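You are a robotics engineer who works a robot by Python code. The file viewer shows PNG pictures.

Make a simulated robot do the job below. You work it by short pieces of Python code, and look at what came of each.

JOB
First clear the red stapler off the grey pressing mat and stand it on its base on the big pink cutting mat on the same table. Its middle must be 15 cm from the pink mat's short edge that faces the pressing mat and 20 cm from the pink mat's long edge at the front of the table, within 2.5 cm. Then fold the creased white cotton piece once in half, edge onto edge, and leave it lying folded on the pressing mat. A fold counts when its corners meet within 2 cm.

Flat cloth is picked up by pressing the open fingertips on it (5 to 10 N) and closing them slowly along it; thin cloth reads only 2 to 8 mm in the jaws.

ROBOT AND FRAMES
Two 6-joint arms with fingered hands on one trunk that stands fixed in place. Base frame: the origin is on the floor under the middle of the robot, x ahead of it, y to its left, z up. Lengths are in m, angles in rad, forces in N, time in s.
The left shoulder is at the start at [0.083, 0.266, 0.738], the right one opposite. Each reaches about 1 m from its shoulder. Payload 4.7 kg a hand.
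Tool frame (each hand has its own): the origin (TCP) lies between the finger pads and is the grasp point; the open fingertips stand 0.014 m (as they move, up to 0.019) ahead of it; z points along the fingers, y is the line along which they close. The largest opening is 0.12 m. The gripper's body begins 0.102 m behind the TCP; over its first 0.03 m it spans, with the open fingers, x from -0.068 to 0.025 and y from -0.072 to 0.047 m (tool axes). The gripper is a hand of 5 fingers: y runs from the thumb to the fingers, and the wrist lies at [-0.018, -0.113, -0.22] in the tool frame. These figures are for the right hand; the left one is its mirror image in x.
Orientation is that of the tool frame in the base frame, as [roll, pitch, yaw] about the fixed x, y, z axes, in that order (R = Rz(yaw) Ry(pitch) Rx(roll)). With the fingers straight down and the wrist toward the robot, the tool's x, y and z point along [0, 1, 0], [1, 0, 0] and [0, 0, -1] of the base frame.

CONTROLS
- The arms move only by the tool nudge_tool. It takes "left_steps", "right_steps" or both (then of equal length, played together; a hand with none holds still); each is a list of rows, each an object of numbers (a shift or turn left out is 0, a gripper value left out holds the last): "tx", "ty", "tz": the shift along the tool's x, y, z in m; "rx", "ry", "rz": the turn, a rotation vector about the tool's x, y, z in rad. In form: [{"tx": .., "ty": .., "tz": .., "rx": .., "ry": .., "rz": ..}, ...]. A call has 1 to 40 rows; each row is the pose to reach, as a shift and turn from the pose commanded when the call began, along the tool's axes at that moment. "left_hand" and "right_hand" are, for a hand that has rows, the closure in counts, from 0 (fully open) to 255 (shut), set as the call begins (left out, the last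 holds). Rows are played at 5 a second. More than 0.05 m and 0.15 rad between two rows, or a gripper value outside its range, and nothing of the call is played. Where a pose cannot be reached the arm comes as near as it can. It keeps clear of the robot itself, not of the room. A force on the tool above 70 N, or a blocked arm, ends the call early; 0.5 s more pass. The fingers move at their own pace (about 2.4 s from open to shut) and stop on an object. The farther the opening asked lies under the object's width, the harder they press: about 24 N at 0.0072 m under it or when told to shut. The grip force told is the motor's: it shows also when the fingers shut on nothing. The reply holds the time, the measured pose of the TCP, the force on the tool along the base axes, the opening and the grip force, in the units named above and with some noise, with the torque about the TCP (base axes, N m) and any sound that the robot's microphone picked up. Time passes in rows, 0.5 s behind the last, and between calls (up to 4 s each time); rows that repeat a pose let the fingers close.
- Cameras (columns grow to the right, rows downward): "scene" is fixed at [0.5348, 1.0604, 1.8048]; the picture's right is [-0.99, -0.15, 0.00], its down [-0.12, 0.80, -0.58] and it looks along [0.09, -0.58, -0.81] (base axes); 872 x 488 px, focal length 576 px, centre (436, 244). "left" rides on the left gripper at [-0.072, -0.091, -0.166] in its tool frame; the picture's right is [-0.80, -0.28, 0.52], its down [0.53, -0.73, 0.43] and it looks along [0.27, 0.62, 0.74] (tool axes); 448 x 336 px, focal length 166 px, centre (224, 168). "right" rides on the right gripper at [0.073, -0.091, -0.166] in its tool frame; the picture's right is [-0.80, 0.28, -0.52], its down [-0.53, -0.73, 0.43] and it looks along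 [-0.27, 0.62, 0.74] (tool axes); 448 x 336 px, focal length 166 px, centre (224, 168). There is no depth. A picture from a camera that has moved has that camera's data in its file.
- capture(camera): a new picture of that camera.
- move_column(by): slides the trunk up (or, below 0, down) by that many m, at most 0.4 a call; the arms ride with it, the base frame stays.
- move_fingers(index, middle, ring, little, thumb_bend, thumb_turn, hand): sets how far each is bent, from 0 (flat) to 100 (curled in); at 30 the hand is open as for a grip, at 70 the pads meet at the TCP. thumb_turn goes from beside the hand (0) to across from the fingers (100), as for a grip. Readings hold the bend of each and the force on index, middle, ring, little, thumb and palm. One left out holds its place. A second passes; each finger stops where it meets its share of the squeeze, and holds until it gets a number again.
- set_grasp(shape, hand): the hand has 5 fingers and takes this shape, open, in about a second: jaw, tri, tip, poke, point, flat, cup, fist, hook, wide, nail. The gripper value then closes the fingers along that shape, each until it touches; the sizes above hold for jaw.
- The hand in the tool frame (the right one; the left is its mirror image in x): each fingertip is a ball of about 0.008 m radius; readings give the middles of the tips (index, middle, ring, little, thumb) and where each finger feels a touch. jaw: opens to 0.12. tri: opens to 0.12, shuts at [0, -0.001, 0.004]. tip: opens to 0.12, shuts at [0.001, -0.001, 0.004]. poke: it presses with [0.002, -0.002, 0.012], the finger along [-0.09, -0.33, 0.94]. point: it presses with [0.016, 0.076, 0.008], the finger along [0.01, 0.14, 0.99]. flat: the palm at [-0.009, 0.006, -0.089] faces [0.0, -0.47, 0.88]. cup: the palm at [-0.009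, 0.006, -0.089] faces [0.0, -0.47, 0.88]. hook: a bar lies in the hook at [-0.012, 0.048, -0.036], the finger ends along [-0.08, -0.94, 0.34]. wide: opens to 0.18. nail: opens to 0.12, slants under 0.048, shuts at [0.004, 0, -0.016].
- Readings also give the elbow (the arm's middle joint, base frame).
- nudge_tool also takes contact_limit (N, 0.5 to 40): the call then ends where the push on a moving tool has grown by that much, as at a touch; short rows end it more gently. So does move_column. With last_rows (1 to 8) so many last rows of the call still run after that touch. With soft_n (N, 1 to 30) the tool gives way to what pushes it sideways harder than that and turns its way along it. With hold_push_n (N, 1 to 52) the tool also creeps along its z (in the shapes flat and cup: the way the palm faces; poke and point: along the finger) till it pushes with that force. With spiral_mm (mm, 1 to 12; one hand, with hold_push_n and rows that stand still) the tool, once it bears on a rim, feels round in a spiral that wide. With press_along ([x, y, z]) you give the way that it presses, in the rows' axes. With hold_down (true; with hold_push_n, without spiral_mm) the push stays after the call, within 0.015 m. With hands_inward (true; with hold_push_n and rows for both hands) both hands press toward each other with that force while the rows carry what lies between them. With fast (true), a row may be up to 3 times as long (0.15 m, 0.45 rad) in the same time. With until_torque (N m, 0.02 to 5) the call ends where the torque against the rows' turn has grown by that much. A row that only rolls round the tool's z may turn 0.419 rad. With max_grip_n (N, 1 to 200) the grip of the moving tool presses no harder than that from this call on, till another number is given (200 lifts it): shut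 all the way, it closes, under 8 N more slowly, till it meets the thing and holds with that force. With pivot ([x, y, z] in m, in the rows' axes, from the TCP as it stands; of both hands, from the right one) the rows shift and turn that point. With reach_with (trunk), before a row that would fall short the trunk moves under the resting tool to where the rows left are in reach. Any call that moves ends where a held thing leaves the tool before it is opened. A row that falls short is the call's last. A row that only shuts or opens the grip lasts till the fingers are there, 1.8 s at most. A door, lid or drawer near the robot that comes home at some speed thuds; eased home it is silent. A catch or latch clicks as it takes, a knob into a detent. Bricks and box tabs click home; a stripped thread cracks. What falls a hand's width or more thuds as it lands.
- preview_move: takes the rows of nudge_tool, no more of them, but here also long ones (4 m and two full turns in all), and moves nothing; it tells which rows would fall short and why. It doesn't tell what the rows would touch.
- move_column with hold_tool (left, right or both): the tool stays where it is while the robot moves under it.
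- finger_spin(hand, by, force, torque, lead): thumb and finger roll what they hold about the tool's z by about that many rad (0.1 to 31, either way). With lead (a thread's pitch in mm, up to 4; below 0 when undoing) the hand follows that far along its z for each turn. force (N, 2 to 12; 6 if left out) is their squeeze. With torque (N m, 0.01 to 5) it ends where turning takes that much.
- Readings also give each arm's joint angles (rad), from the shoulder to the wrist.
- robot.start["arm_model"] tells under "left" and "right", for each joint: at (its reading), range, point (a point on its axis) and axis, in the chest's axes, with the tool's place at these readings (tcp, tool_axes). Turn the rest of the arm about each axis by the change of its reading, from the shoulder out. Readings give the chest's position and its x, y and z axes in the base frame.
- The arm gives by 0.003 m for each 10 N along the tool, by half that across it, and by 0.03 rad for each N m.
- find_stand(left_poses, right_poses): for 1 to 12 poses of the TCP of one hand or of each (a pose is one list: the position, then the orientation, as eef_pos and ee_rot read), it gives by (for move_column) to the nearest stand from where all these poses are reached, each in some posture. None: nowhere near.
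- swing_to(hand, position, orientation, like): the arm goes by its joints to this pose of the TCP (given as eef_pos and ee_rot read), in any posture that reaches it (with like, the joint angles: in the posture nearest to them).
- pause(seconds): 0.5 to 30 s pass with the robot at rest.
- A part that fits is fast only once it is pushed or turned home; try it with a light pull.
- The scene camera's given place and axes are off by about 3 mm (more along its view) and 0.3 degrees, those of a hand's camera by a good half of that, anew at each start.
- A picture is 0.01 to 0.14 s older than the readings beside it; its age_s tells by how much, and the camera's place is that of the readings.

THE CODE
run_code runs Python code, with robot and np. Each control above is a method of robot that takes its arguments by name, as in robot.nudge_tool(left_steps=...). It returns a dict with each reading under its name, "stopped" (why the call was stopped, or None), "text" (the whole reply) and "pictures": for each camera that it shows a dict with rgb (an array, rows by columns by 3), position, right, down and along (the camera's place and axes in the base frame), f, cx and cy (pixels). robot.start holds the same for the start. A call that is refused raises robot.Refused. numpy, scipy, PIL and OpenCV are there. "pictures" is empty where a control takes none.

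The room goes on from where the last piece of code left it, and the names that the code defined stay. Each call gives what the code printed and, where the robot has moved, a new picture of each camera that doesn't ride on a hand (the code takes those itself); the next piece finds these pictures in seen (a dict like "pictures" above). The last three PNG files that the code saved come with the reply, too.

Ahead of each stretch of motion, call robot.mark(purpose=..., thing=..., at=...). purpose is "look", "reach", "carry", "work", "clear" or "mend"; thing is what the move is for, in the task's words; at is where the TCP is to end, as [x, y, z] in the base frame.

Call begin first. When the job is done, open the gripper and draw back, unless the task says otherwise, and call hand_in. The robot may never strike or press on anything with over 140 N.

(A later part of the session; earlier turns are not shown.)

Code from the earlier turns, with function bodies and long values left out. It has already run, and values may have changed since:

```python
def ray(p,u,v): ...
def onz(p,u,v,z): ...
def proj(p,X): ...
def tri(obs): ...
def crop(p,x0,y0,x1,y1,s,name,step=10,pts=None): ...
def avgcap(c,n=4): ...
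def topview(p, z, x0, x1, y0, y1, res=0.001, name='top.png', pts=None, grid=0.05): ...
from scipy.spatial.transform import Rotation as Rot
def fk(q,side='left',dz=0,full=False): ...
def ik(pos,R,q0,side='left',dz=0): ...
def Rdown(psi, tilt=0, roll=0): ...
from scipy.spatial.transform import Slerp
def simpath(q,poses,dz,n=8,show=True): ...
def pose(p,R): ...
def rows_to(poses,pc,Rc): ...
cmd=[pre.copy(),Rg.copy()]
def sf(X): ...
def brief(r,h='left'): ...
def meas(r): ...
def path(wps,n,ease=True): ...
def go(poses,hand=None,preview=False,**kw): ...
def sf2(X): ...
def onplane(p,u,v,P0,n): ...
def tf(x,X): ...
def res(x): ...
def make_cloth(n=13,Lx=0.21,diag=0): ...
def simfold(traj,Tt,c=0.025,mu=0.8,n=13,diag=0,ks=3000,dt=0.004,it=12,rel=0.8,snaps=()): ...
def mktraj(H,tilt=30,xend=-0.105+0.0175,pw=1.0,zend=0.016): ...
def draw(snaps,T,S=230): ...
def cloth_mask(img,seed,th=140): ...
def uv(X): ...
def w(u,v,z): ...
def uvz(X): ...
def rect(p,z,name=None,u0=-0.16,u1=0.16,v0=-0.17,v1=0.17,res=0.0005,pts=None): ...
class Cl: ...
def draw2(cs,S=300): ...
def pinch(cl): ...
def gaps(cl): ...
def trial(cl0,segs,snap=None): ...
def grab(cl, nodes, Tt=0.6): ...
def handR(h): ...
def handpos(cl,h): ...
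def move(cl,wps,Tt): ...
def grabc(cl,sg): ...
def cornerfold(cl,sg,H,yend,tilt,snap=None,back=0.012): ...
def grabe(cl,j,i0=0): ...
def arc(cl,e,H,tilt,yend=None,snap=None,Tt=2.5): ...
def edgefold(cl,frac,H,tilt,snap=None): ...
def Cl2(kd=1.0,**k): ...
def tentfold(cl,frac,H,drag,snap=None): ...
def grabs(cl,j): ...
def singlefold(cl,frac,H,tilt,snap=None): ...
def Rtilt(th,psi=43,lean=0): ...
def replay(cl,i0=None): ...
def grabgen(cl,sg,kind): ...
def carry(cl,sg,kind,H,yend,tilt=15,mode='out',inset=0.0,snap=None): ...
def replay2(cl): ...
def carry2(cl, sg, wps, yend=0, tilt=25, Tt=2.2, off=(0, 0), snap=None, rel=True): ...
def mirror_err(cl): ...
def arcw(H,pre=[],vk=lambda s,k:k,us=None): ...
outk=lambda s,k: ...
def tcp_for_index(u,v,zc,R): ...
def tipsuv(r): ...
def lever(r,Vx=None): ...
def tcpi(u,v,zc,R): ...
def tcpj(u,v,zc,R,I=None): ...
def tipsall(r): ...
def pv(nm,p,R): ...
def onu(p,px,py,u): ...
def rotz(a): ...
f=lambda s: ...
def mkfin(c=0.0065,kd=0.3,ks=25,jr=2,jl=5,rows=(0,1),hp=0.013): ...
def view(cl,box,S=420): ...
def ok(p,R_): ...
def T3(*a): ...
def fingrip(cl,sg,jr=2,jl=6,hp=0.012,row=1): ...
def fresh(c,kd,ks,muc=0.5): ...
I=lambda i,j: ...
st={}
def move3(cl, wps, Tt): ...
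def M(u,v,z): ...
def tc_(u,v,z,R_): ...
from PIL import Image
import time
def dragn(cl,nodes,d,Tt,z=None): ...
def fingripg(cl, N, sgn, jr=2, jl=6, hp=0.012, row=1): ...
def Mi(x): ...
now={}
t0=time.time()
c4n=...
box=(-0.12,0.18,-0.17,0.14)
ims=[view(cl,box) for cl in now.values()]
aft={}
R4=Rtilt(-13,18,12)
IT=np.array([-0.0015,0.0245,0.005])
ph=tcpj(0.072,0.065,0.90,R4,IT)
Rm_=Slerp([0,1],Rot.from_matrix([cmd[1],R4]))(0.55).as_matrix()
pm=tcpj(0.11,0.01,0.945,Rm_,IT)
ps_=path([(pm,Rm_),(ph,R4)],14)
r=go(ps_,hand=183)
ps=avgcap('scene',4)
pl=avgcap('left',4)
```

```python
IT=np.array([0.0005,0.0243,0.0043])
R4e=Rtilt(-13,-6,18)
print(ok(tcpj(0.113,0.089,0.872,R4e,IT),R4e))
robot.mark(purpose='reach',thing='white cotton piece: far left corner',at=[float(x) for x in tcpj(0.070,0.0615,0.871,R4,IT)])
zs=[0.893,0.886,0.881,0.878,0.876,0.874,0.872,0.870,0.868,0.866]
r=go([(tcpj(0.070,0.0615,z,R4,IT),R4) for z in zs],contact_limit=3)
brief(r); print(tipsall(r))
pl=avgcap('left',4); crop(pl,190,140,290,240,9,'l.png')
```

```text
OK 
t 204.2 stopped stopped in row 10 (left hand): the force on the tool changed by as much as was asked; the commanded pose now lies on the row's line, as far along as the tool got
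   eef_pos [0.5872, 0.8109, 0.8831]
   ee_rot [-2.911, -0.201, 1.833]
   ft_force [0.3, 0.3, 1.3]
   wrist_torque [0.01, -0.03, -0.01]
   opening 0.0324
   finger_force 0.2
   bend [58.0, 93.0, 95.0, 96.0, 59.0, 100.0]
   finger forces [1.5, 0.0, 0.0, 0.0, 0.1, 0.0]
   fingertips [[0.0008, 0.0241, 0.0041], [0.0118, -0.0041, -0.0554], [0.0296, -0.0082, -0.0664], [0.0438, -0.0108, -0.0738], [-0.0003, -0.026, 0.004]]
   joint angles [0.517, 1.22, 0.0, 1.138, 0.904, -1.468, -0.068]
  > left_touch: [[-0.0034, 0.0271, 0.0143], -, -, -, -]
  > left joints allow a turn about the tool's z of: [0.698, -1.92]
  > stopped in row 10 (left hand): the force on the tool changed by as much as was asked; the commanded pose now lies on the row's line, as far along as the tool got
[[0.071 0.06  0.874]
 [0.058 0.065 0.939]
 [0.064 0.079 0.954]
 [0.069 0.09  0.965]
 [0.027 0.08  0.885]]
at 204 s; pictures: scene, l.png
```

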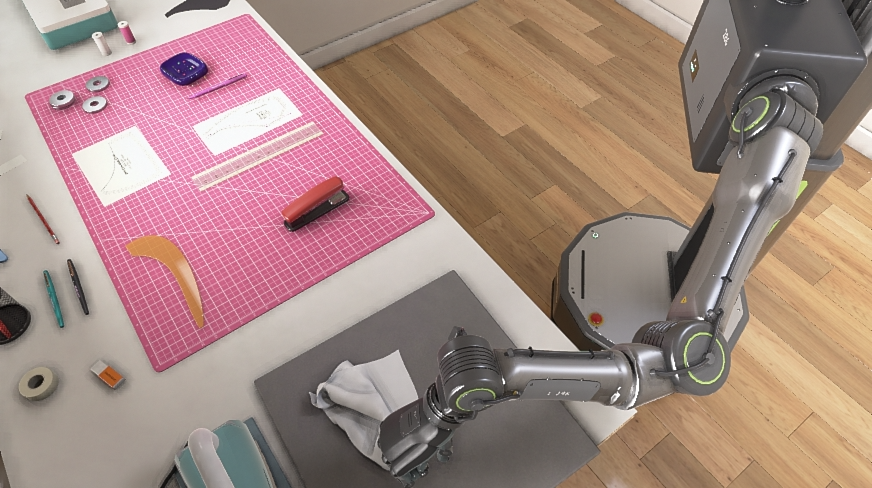

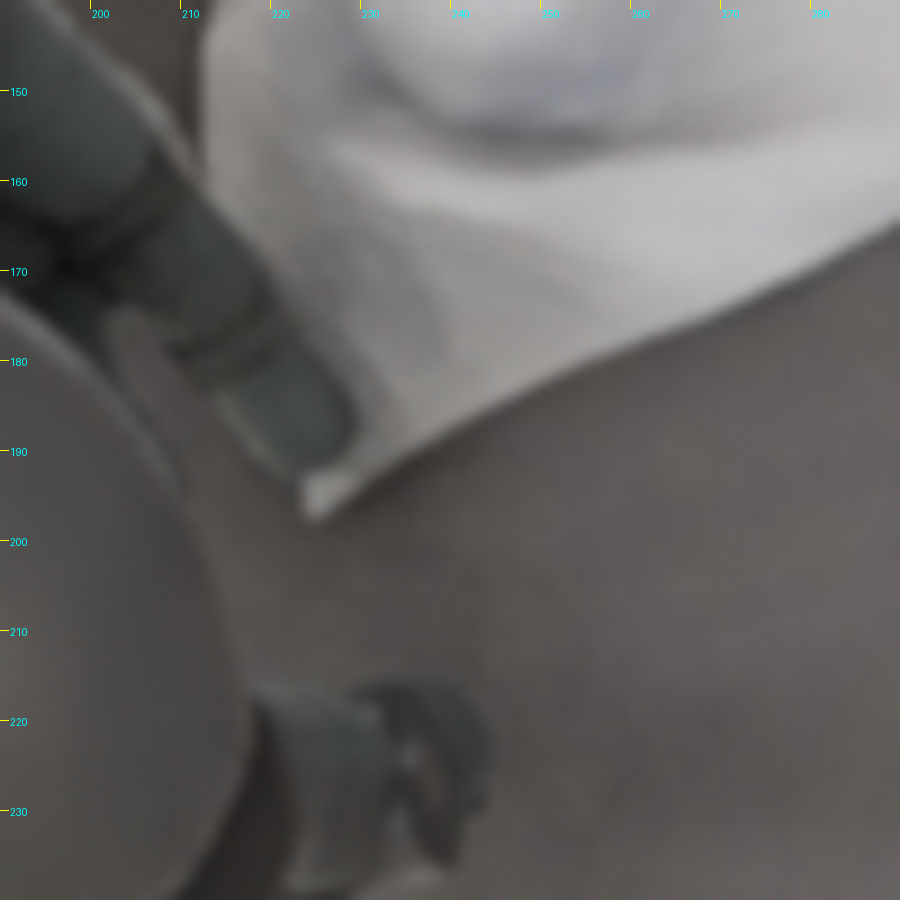

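```python
zc=tipsall(r)[0,2]
Rmid=Rtilt(-13,6,15)
wps=[(tcpj(0.090,0.077,zc,Rmid,IT),Rmid),(tcpj(0.113,0.087,zc,R4e,IT),R4e)]
robot.mark(purpose='work',thing='white cotton piece: draw the far left corner out flat',at=[float(x) for x in wps[-1][0]])
r=go([(cmd[0],cmd[1])]*2+path(wps,12),hold_push_n=4)
brief(r); print(tipsall(r))
ps=avgcap('scene',4); pl=avgcap('left',4)
crop(ps,280,320,480,488,5,'s.png')
Image.fromarray(np.uint8(pl['rgb'])).resize((1344,1008),Image.LANCZOS).save('l.png')
rect(pl,0.865,'r.png',u0=-0.08,u1=0.22,v0=-0.2,v1=0.15,res=0.0004)
```

```text
t 207.6 stopped None
   eef_pos [0.5976, 0.8695, 0.8823]
   ee_rot [-2.898, -0.306, 1.394]
   ft_force [-0.4, 0.3, 1.1]
   wrist_torque [0.0, -0.01, -0.02]
   opening 0.0347
   finger_force 0.0
   bend [59.0, 93.0, 95.0, 96.0, 59.0, 100.0]
   finger forces [0.4, 0.0, 0.0, 0.0, 0.0, 0.0]
   fingertips [[0.0001, 0.0249, 0.0045], [0.0118, -0.0041, -0.0554], [0.0296, -0.0082, -0.0664], [0.0438, -0.0108, -0.0738], [-0.0003, -0.026, 0.004]]
   joint angles [0.607, 1.222, 0.0, 0.876, 1.009, -1.333, -0.728]
  > left_touch: [[-0.0031, 0.0273, 0.0138], -, -, -, -]
  > left joints allow a turn about the tool's z of: [0.349, -2.443]
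[[0.114 0.087 0.872]
 [0.099 0.093 0.938]
 [0.109 0.102 0.955]
 [0.118 0.11  0.966]
 [0.081 0.124 0.884]]
at 208 s; pictures: scene, s.png, l.png, r.png
```

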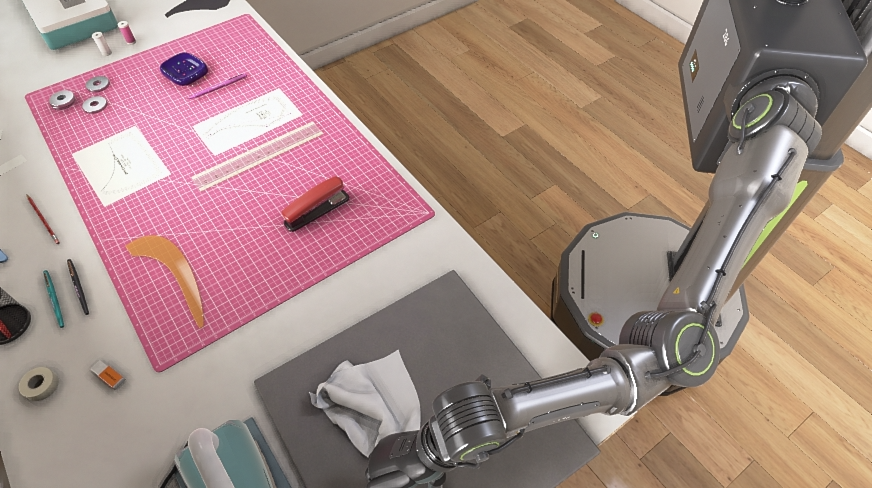

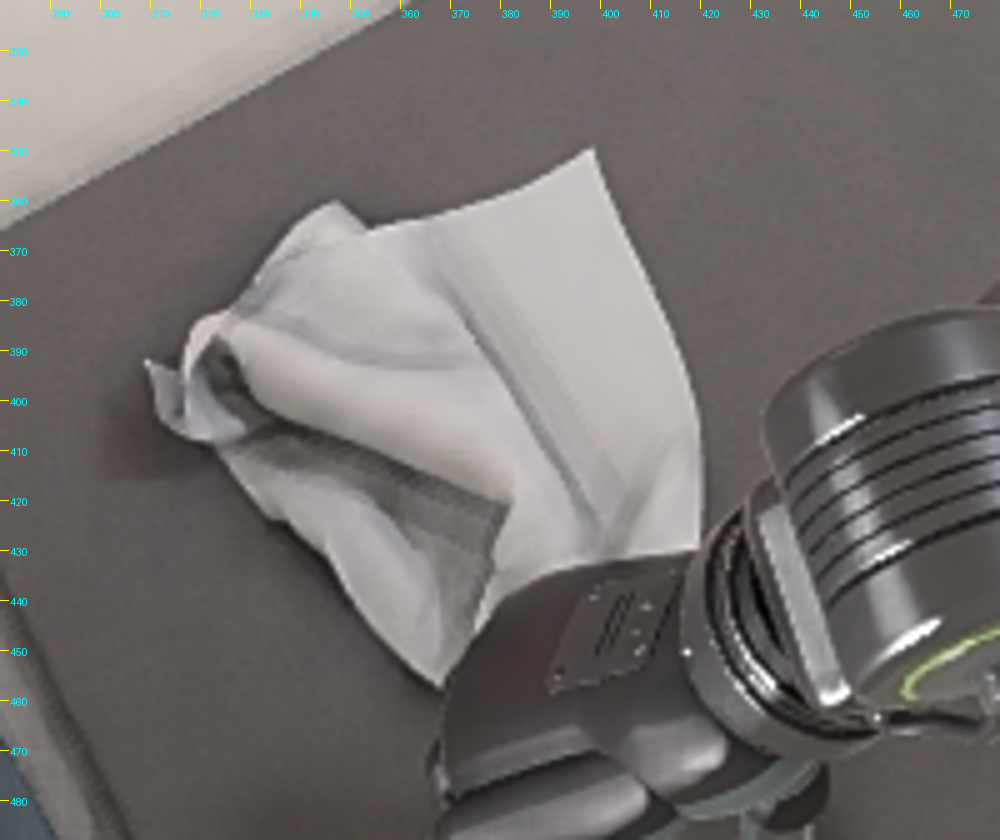

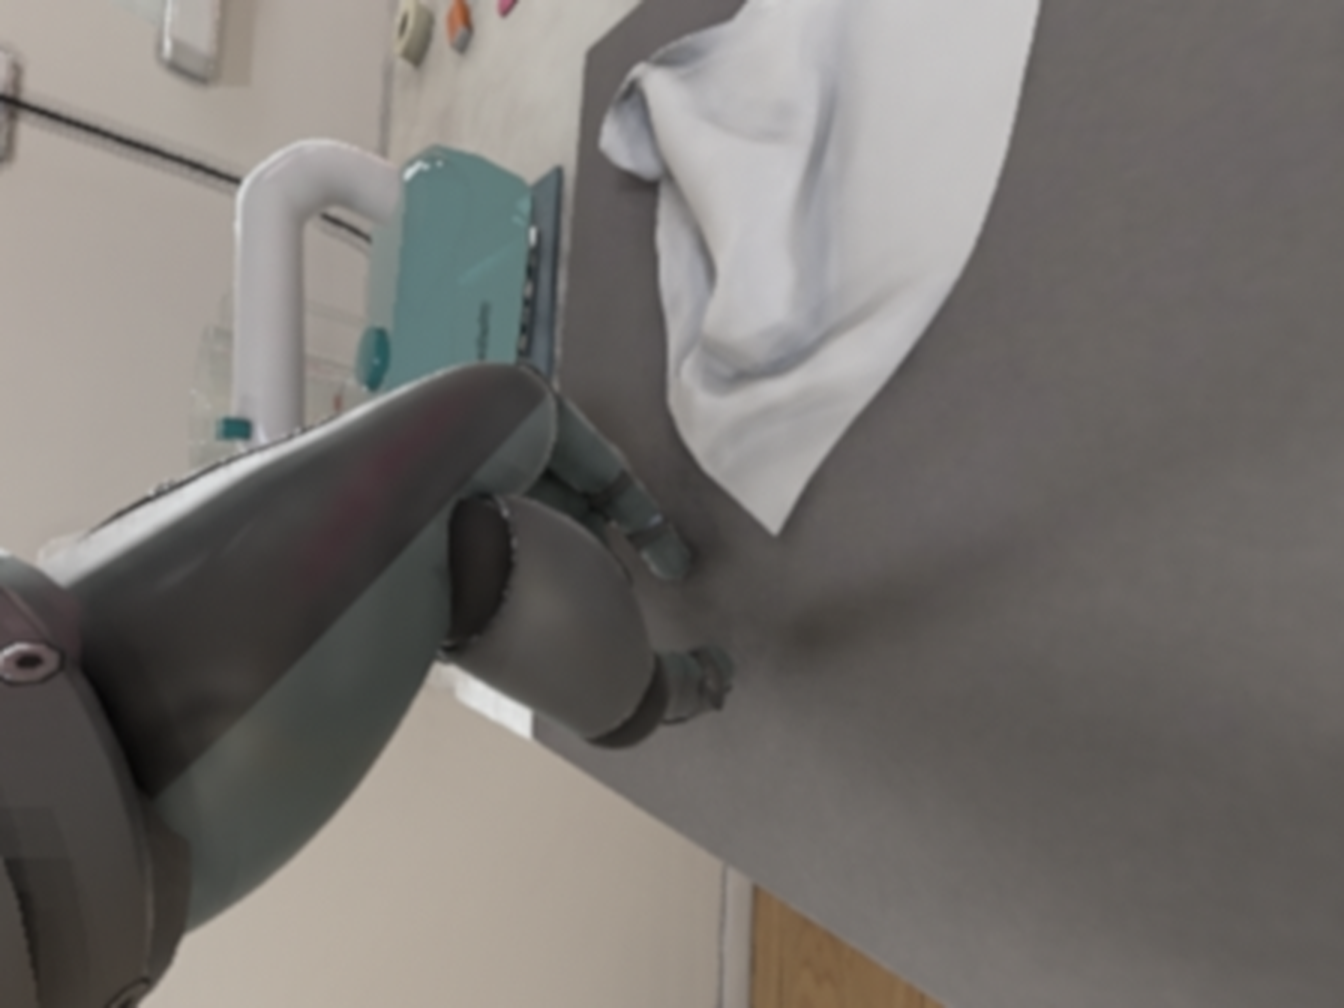

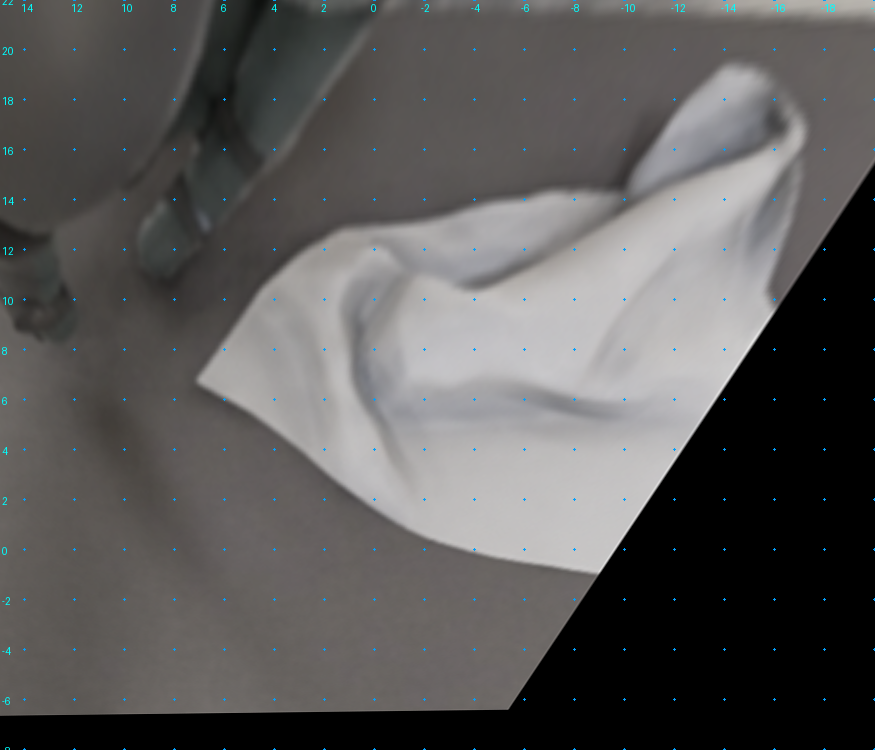

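```python
print(uv(onz(pl,777/3,536/3,0.863)))
R5=Rtilt(-10,35,0)
print(ok(tcpj(0.113,0.087,0.872,R5,IT),R5))
cu,cv=0.068,0.0615
robot.mark(purpose='mend',thing='white cotton piece: far left corner, finger slid off',at=[float(x) for x in tcpj(cu,cv,0.872,R5,IT)])
Rm_=Rtilt(-11,20,7)
r=go(path([(tcpj(0.106,0.084,0.886,R4e,IT),R4e),(tcpj(0.082,0.070,0.892,Rm_,IT),Rm_),(tcpj(cu,cv,0.884,R5,IT),R5)],9))
r=go([(tcpj(cu,cv,z,R5,IT),R5) for z in [0.880,0.877,0.875,0.873,0.871,0.869,0.867]],contact_limit=4)
brief(r); print(tipsall(r))
pl=avgcap('left',4); crop(pl,190,140,290,240,9,'l.png')
```

```text
[0.068 0.072]
OK 
Traceback (most recent call last):
  File "code134", line 7, in <module>
    r=go(path([(tcpj(0.106,0.084,0.886,R4e,IT),R4e),(tcpj(0.082,0.070,0.892,Rm_,IT),Rm_),(tcpj(cu,cv,0.884,R5,IT),R5)],9))
  File "code12", line 25, in go
    r=robot.nudge_tool(left_steps=rows,**kw)
Refused: row 4 steps farther than a row can; nothing moved
at 208 s; pictures: scene
```

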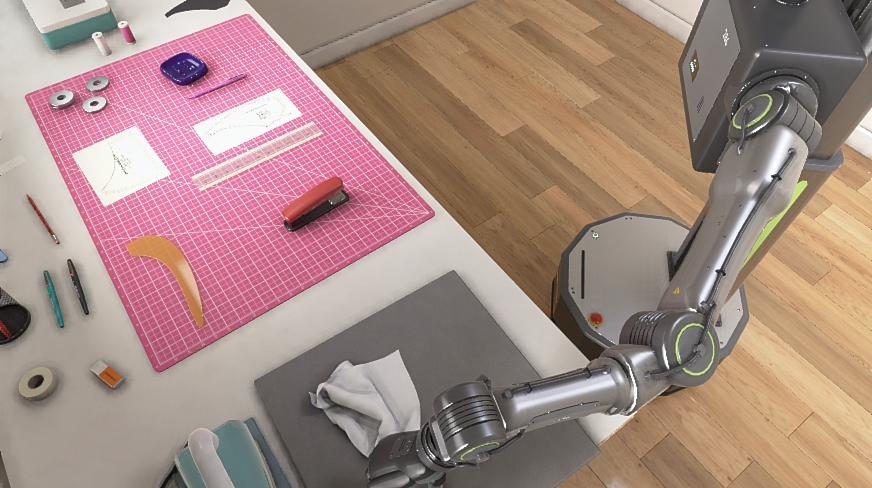

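```python
cu,cv=0.068,0.0625
r=go(path([(tcpj(0.106,0.084,0.886,R4e,IT),R4e),(tcpj(0.082,0.070,0.892,Rm_,IT),Rm_),(tcpj(cu,cv,0.884,R5,IT),R5)],12))
r=go([(tcpj(cu,cv,z,R5,IT),R5) for z in [0.880,0.877,0.875,0.873,0.871,0.869,0.867]],contact_limit=4)
brief(r); print(tipsall(r))
pl=avgcap('left',4); crop(pl,190,140,290,240,9,'l.png')
```

```text
t 212.4 stopped stopped in row 7 (left hand): the force on the tool changed by as much as was asked; the commanded pose now lies on the row's line, as far along as the tool got
   eef_pos [0.5851, 0.8055, 0.8813]
   ee_rot [-2.978, -0.001, 2.178]
   ft_force [0.3, 0.2, 2.8]
   wrist_torque [0.01, -0.03, 0.05]
   opening 0.0323
   finger_force 0.0
   bend [58.0, 93.0, 95.0, 96.0, 59.0, 100.0]
   finger forces [1.5, 0.0, 0.0, 0.1, 0.0, 0.0]
   fingertips [[-0.0001, 0.0252, 0.0054], [0.0118, -0.0041, -0.0554], [0.0296, -0.0082, -0.0664], [0.0438, -0.0108, -0.0738], [-0.0003, -0.026, 0.004]]
   joint angles [0.431, 1.272, 0.0, 1.18, 0.998, -1.391, 0.342]
  > left_touch: [[-0.0045, 0.0275, 0.016], -, -, -, -]
  > left joints allow a turn about the tool's z of: [0.873, -1.745]
  > stopped in row 7 (left hand): the force on the tool changed by as much as was asked; the commanded pose now lies on the row's line, as far along as the tool got
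[[0.069 0.062 0.872]
 [0.051 0.076 0.937]
 [0.052 0.094 0.948]
 [0.052 0.109 0.956]
 [0.019 0.069 0.882]]
at 212 s; pictures: scene, l.png
```

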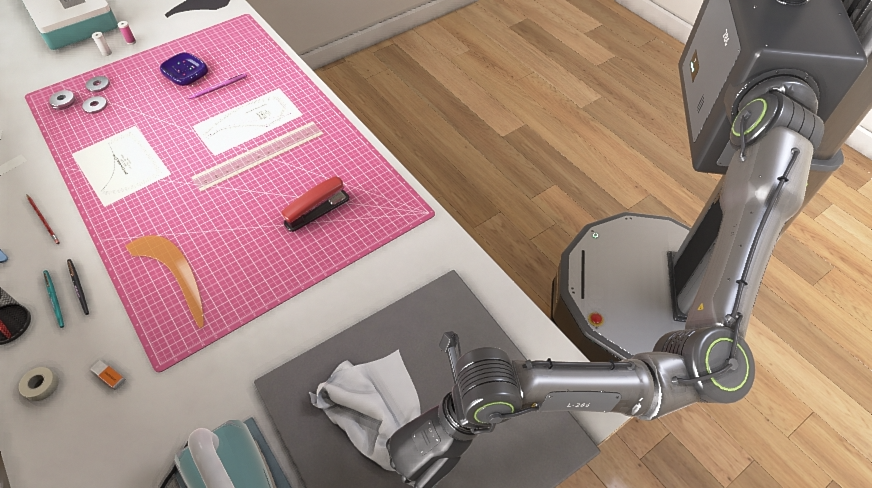

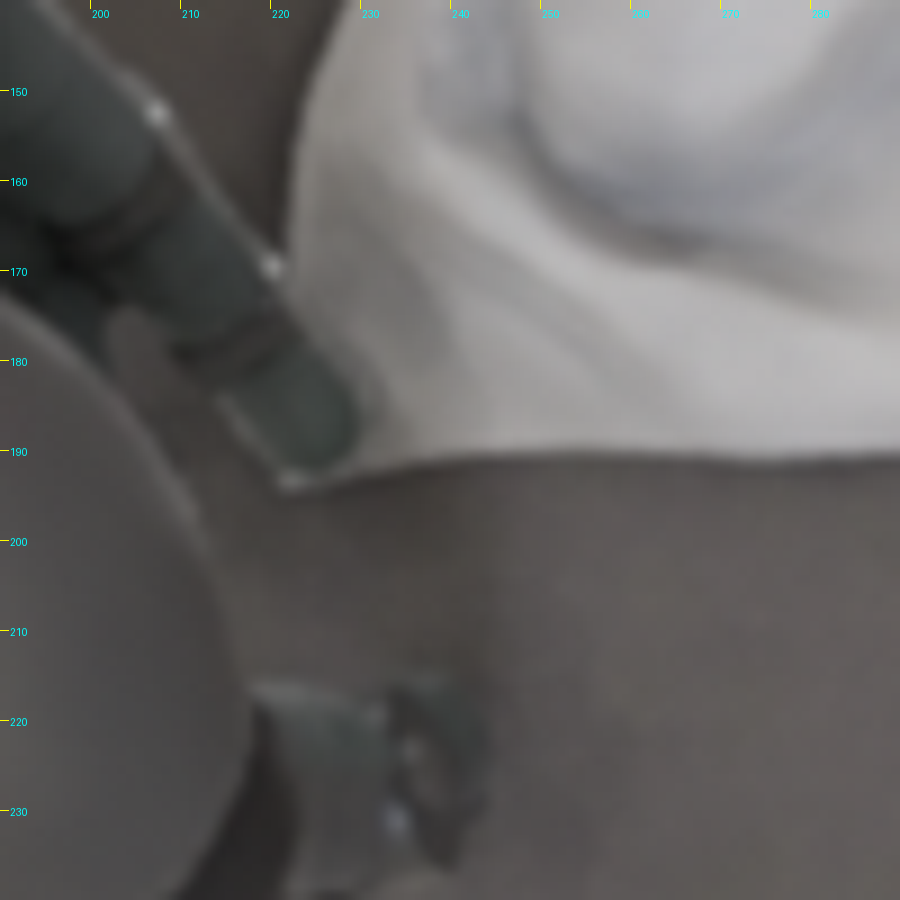

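```python
zc=tipsall(r)[0,2]; IT=np.array([0.0,0.025,0.005])
t_=tipsall(r)[0]
robot.mark(purpose='work',thing='white cotton piece: draw the far left corner out flat',at=[float(x) for x in tcpj(0.112,0.086,zc,R5,IT)])
d=w(0.009,0.008,0)-w(0,0,0)
p0=cmd[0].copy(); R_=cmd[1]
r=go([(p0,R_)]*3+[(p0+d*s,R_) for s in (0.15,0.35,0.57,0.8,1.0)],hold_push_n=5,hold_down=True)
brief(r); print(tipsall(r))
pl=avgcap('left',4); crop(pl,190,140,290,240,9,'l.png')
rect(pl,0.865,'r.png',u0=-0.08,u1=0.22,v0=-0.2,v1=0.15,res=0.0004)
```

```text
t 214.5 stopped None
   eef_pos [0.5853, 0.816, 0.8798]
   ee_rot [-2.978, 0.0, 2.176]
   ft_force [-0.2, -1.7, 4.3]
   wrist_torque [0.02, -0.12, -0.03]
   opening 0.0321
   finger_force 0.1
   bend [59.0, 93.0, 95.0, 96.0, 59.0, 100.0]
   finger forces [3.2, 0.1, 0.0, 0.0, 0.0, 0.1]
   fingertips [[-0.0001, 0.0228, 0.0055], [0.0118, -0.0041, -0.0554], [0.0296, -0.0082, -0.0664], [0.0438, -0.0108, -0.0738], [-0.0003, -0.026, 0.004]]
   joint angles [0.447, 1.269, 0.0, 1.131, 1.002, -1.377, 0.3]
  > left_touch: [[-0.0045, 0.0268, 0.0146], -, -, -, -]
  > left joints allow a turn about the tool's z of: [0.873, -1.571]
[[0.073 0.07  0.871]
 [0.059 0.084 0.935]
 [0.059 0.102 0.947]
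 [0.06  0.116 0.954]
 [0.026 0.077 0.88 ]]
at 214 s; pictures: scene, l.png, r.png
```

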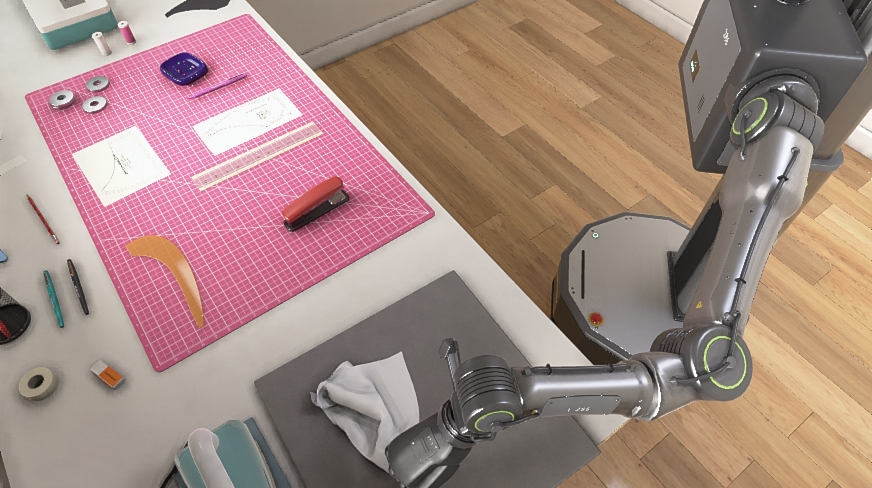

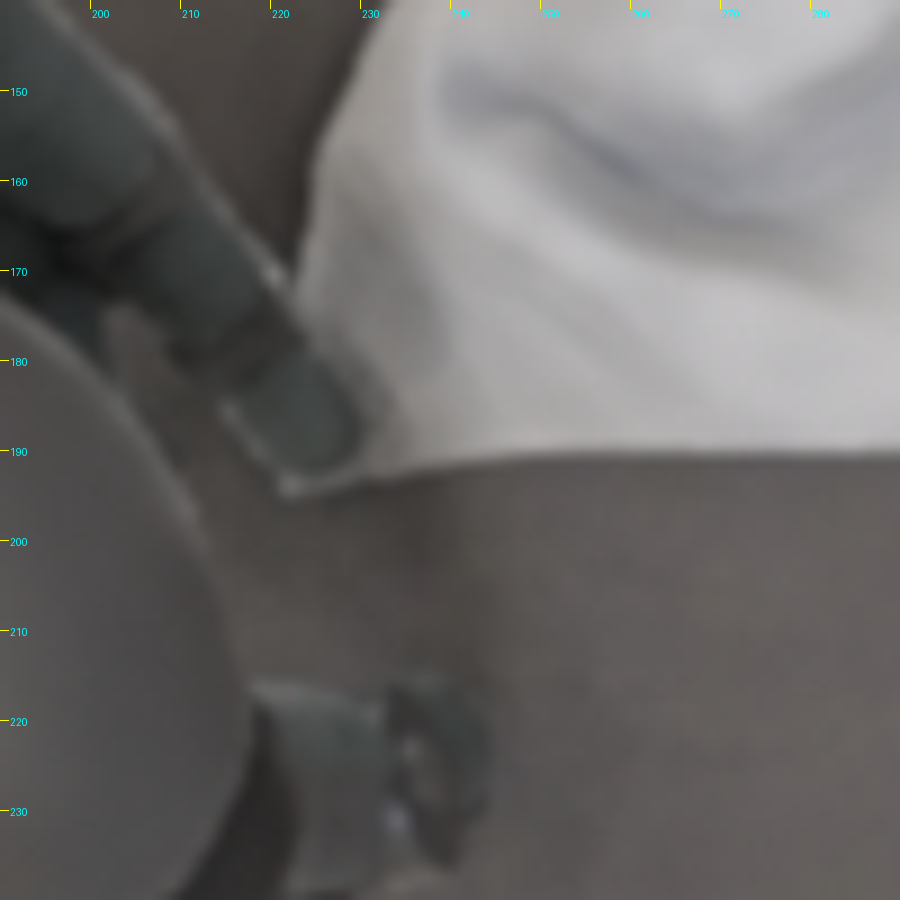

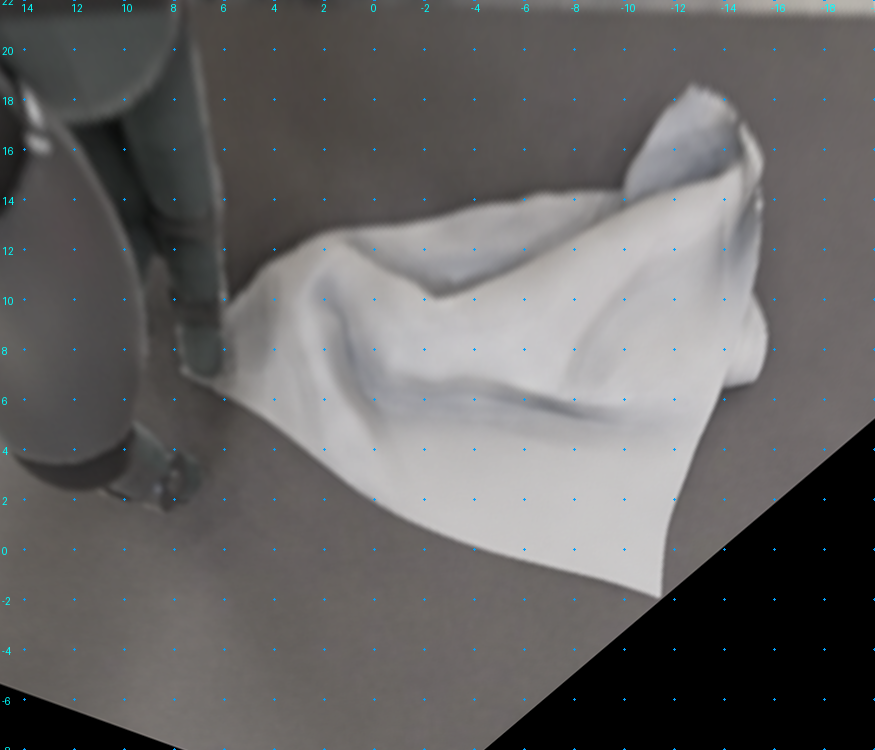

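```python
p0=cmd[0].copy(); R_=cmd[1]
d1=w(0.018,0.012,0)-w(0,0,0); d2=w(0.040,0.018,0)-w(0,0,0)
print(ok(p0+d2,R_))
r=go(path([(p0+d1,R_),(p0+d2,R_)],15),hold_push_n=5,hold_down=True)
brief(r); print(tipsall(r))
ps=avgcap('scene',4); pl=avgcap('left',4)
crop(ps,280,320,480,488,5,'s.png')
crop(pl,190,140,290,240,9,'l.png')
rect(pl,0.865,'r.png',u0=-0.08,u1=0.22,v0=-0.2,v1=0.15,res=0.0004)
```

```text
OK 
t 218.0 stopped None
   eef_pos [0.6027, 0.8574, 0.8802]
   ee_rot [-2.98, -0.001, 2.175]
   ft_force [-2.3, -2.1, 7.4]
   wrist_torque [0.04, -0.12, -0.01]
   opening 0.0321
   finger_force 0.0
   bend [58.0, 93.0, 95.0, 96.0, 59.0, 100.0]
   finger forces [4.4, 0.1, 0.0, 0.1, 0.0, 0.1]
   fingertips [[-0.0001, 0.0251, 0.0044], [0.0102, -0.0038, -0.0551], [0.0296, -0.0082, -0.0664], [0.0438, -0.0108, -0.0738], [-0.0003, -0.026, 0.004]]
   joint angles [0.614, 1.218, 0.0, 0.852, 0.927, -1.344, 0.099]
  > left_touch: [[-0.0027, 0.0271, 0.0154], -, -, -, -]
  > left joints allow a turn about the tool's z of: [0.349, -1.222]
[[0.117 0.088 0.872]
 [0.1   0.101 0.935]
 [0.1   0.12  0.947]
 [0.101 0.135 0.955]
 [0.067 0.095 0.88 ]]
at 218 s; pictures: scene, s.png, l.png, r.png
```

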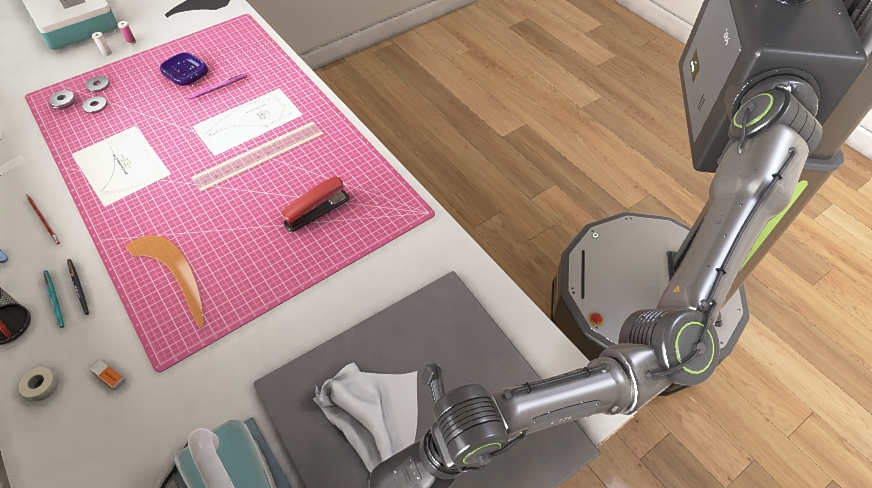

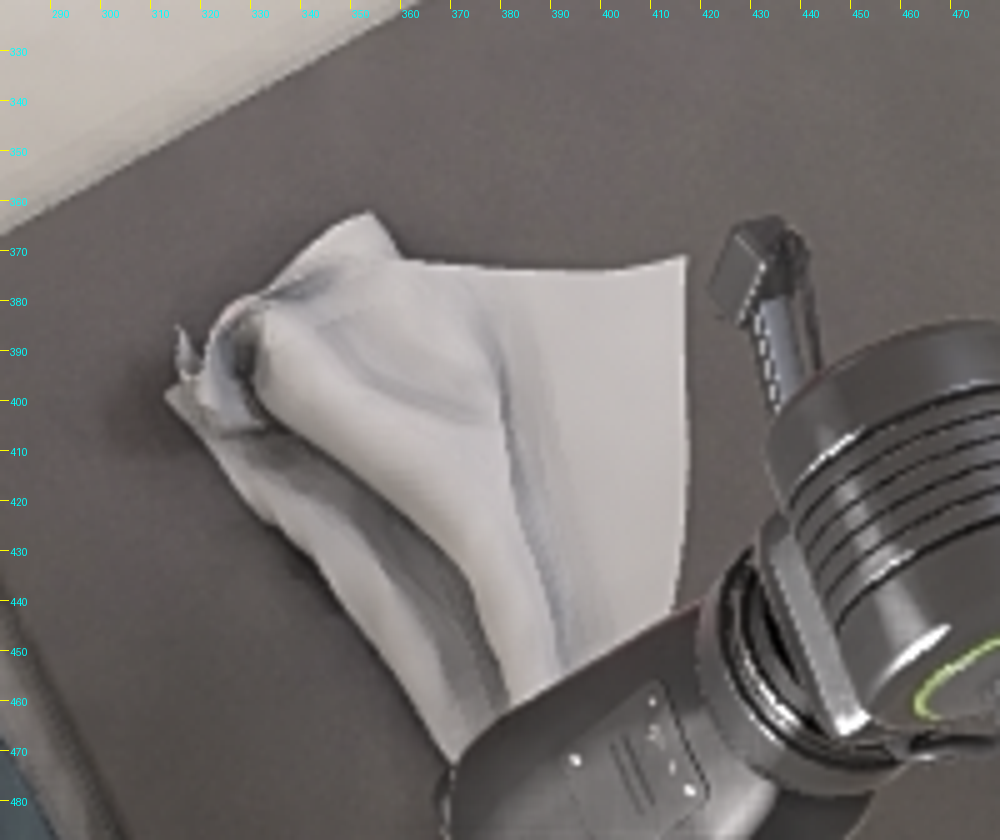

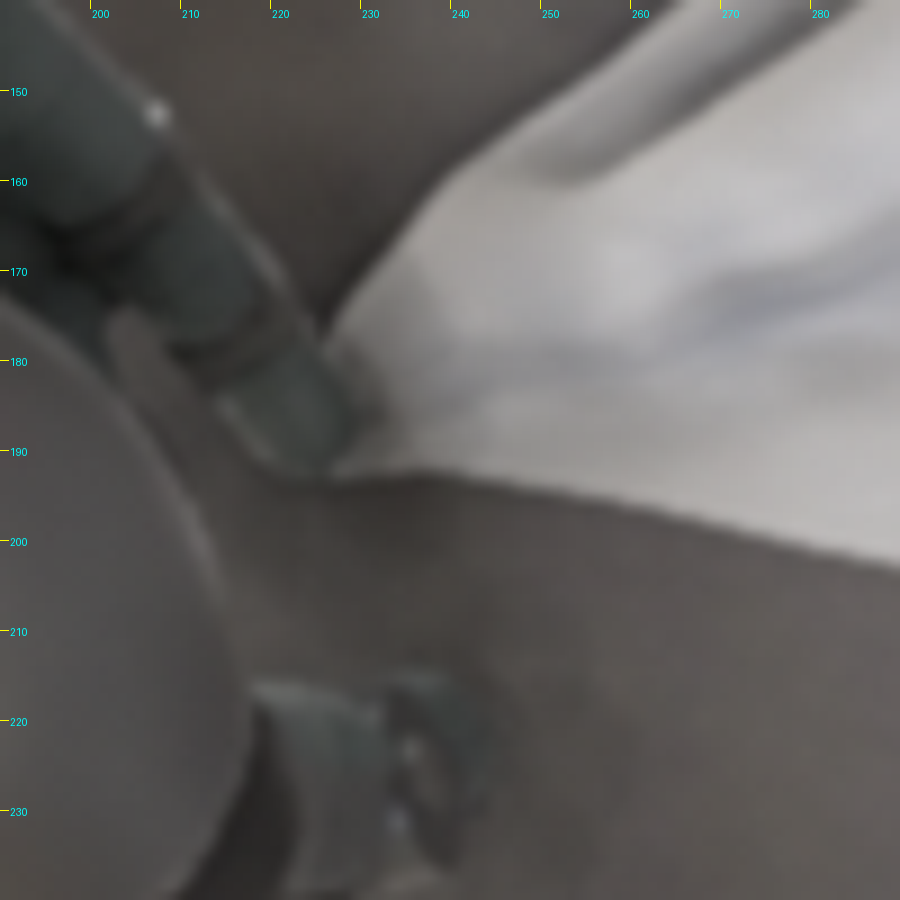

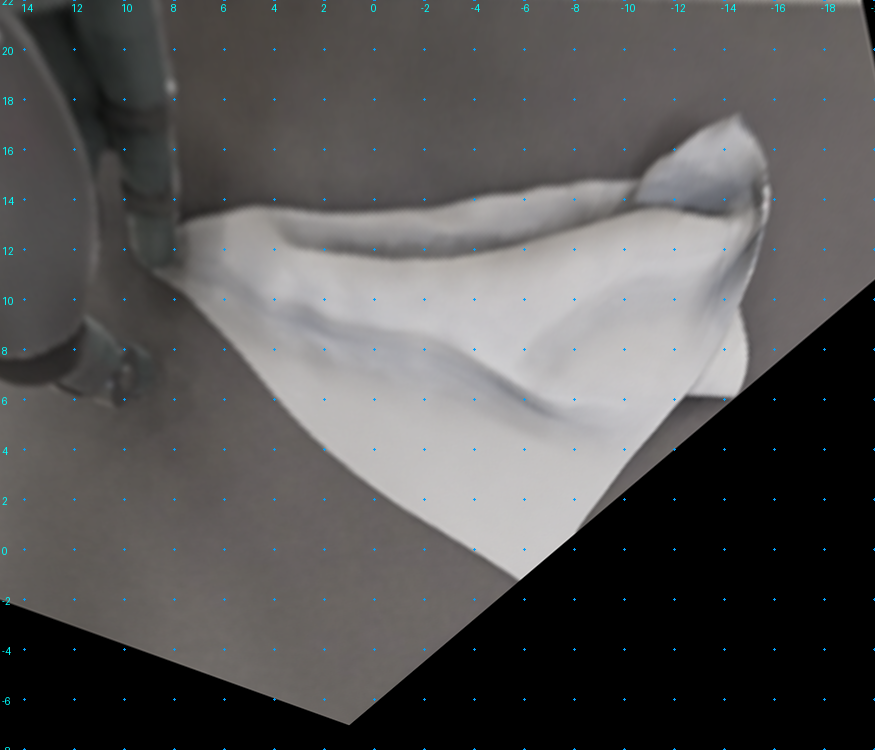

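```python
c3=uv(onz(ps,417.3,371.2,0.863)); print(c3, uv(onz(ps,313,399,0.863)))
for lean in (20,32,40):
    print('grip lean',lean,[(psi,ok(tc_(0.015,-0.035,0.875,Rtilt(0,psi,lean)),Rtilt(0,psi,lean))) for psi in (-115,-105,-95,-85,-75)])
for lean in (-20,-35,-45,-55):
    print('end lean',lean,[(psi,ok(tc_(0.115,0.10,0.885,Rtilt(-10,psi,lean)),Rtilt(-10,psi,lean))) for psi in (40,55,70,85,100,115)])
print('push',[(psi,ok(tcpj(-0.01,-0.07,0.872,Rtilt(-10,psi,0),IT),Rtilt(-10,psi,0)),ok(tcpj(0.03,-0.035,0.872,Rtilt(-10,psi,0),IT),Rtilt(-10,psi,0))) for psi in (-50,-40,-30,-20)])
print([j['range'] for j in robot.start['arm_model']['left']['joints']] if 'joints' in robot.start['arm_model']['left'] else robot.start['arm_model']['left'])
```

```text
[-0.019 -0.067] [ 0.154 -0.124]
grip lean 20 [(-115, ' 45'), (-105, ' 22'), (-95, 'OK '), (-85, 'OK '), (-75, 'OK ')]
grip lean 32 [(-115, ' 23'), (-105, 'OK '), (-95, 'OK '), (-85, 'OK '), (-75, 'OK ')]
grip lean 40 [(-115, ' 15'), (-105, 'OK '), (-95, 'OK '), (-85, 'OK '), (-75, 'OK ')]
end lean -20 [(40, 'OK '), (55, 'OK '), (70, 'OK '), (85, 'OK '), (100, 'OK '), (115, 'OK ')]
end lean -35 [(40, '  9'), (55, 'OK '), (70, 'OK '), (85, 'OK '), (100, 'OK '), (115, 'OK ')]
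end lean -45 [(40, ' 12'), (55, 'OK '), (70, 'OK '), (85, 'OK '), (100, 'OK '), (115, 'OK ')]
end lean -55 [(40, ' 14'), (55, 'OK '), (70, 'OK '), (85, 'OK '), (100, 'OK '), (115, 'OK ')]
push [(-50, 'OK ', 'OK '), (-40, 'OK ', 'OK '), (-30, 'OK ', 'OK '), (-20, 'OK ', 'OK ')]
{'at': [0.61889, 2.47907, 0.0, 1.58389, 2.41571, -1.51198, 0.18047], 'range': [[-1.15192, 2.96706], [-0.40143, 2.56563], [0.0, 0.0], [0.03491, 2.51327], [-2.86234, 2.86234], [-2.00713, 2.00713], [-3.00197, 3.00197]], 'point': [[0.0678, 0.1897, 0.0009], [0.0808, 0.264, 0.0051], [0.038, 0.3466, 0.0932], [-0.0354, 0.5338, 0.3167], [0.0394, 0.5357, 0.3963], [0.2206, 0.4955, 0.5176], [0.2539, 0.4957, 0.4739]], 'axis': [[0.0009, -0.9547, -0.2976], [0.8128, -0.1727, 0.5563], [0.0, 0.0, 0.0], [0.4775, 0.7445, -0.4666], [-0.8171, 0.1811, -0.5472], [-0.1428, -0.9834, -0.1122], [-0.6056, -0.0028, 0.7958]], 'slides': [False, False, False, False, False, False, False], 'tcp': [0.3351, 0.4784, 0.2978], 'tool_axes': [[-0.0001, 1.0, 0.0035], [1.0, 0.0, 0.0047], [0.0047, 0.0035, -1.0]]}
at 218 s; pictures: scene
```

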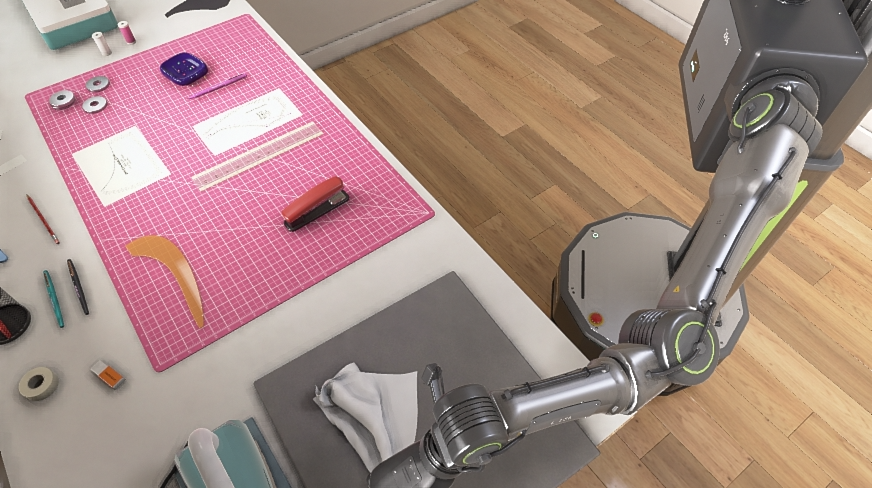

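```python
R6=Rtilt(-10,-45,0)
cu,cv=-0.0065,-0.0645
p0=cmd[0].copy()
Rm_=Rtilt(-10,5,3)
wps=[(p0+[0,0,0.016],cmd[1]),(tcpj(0.05,0.02,0.915,Rm_,IT),Rm_),(tcpj(cu,cv,0.893,R6,IT),R6)]
ps_=path(wps,20); go(ps_,preview=True)
robot.mark(purpose='reach',thing='white cotton piece: second near corner',at=[float(x) for x in tcpj(cu,cv,0.872,R6,IT)])
r=go(ps_)
brief(r); print(tipsall(r))
ps=avgcap('scene',4); pl=avgcap('left',4)
crop(ps,280,320,480,488,5,'s.png')
Image.fromarray(np.uint8(pl['rgb'])).resize((1344,1008),Image.LANCZOS).save('l.png')
rect(pl,0.863,'r.png',u0=-0.08,u1=0.22,v0=-0.2,v1=0.15,res=0.0004)
```

```text
every row is in reach
left fingertips at the last pose, as now bent (base frame): [[0.637, 0.676, 0.889], [0.631, 0.696, 0.955], [0.644, 0.712, 0.965], [0.653, 0.722, 0.973], [0.601, 0.711, 0.899]]
t 223.2 stopped None
   eef_pos [0.6215, 0.6933, 0.8986]
   ee_rot [-2.966, 0.009, 0.79]
   ft_force [0.0, 0.5, 0.4]
   wrist_torque [0.03, 0.01, 0.01]
   opening 0.0358
   finger_force 0.1
   bend [58.0, 93.0, 95.0, 96.0, 59.0, 100.0]
   finger forces [0.0, 0.1, 0.0, 0.1, 0.1, 0.0]
   fingertips [[0.0003, 0.026, 0.0049], [0.0117, -0.0043, -0.0559], [0.0296, -0.0082, -0.0664], [0.0438, -0.0108, -0.0738], [-0.0003, -0.026, 0.004]]
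   joint angles [0.695, 1.133, 0.0, 0.988, 1.347, -1.71, -1.014]
  > left joints allow a turn about the tool's z of: [0.524, -2.094]
[[-0.004 -0.066  0.889]
 [ 0.007 -0.046  0.954]
 [ 0.025 -0.044  0.965]
 [ 0.039 -0.042  0.973]
 [-0.006 -0.015  0.899]]
at 223 s; pictures: scene, s.png, l.png, r.png
```

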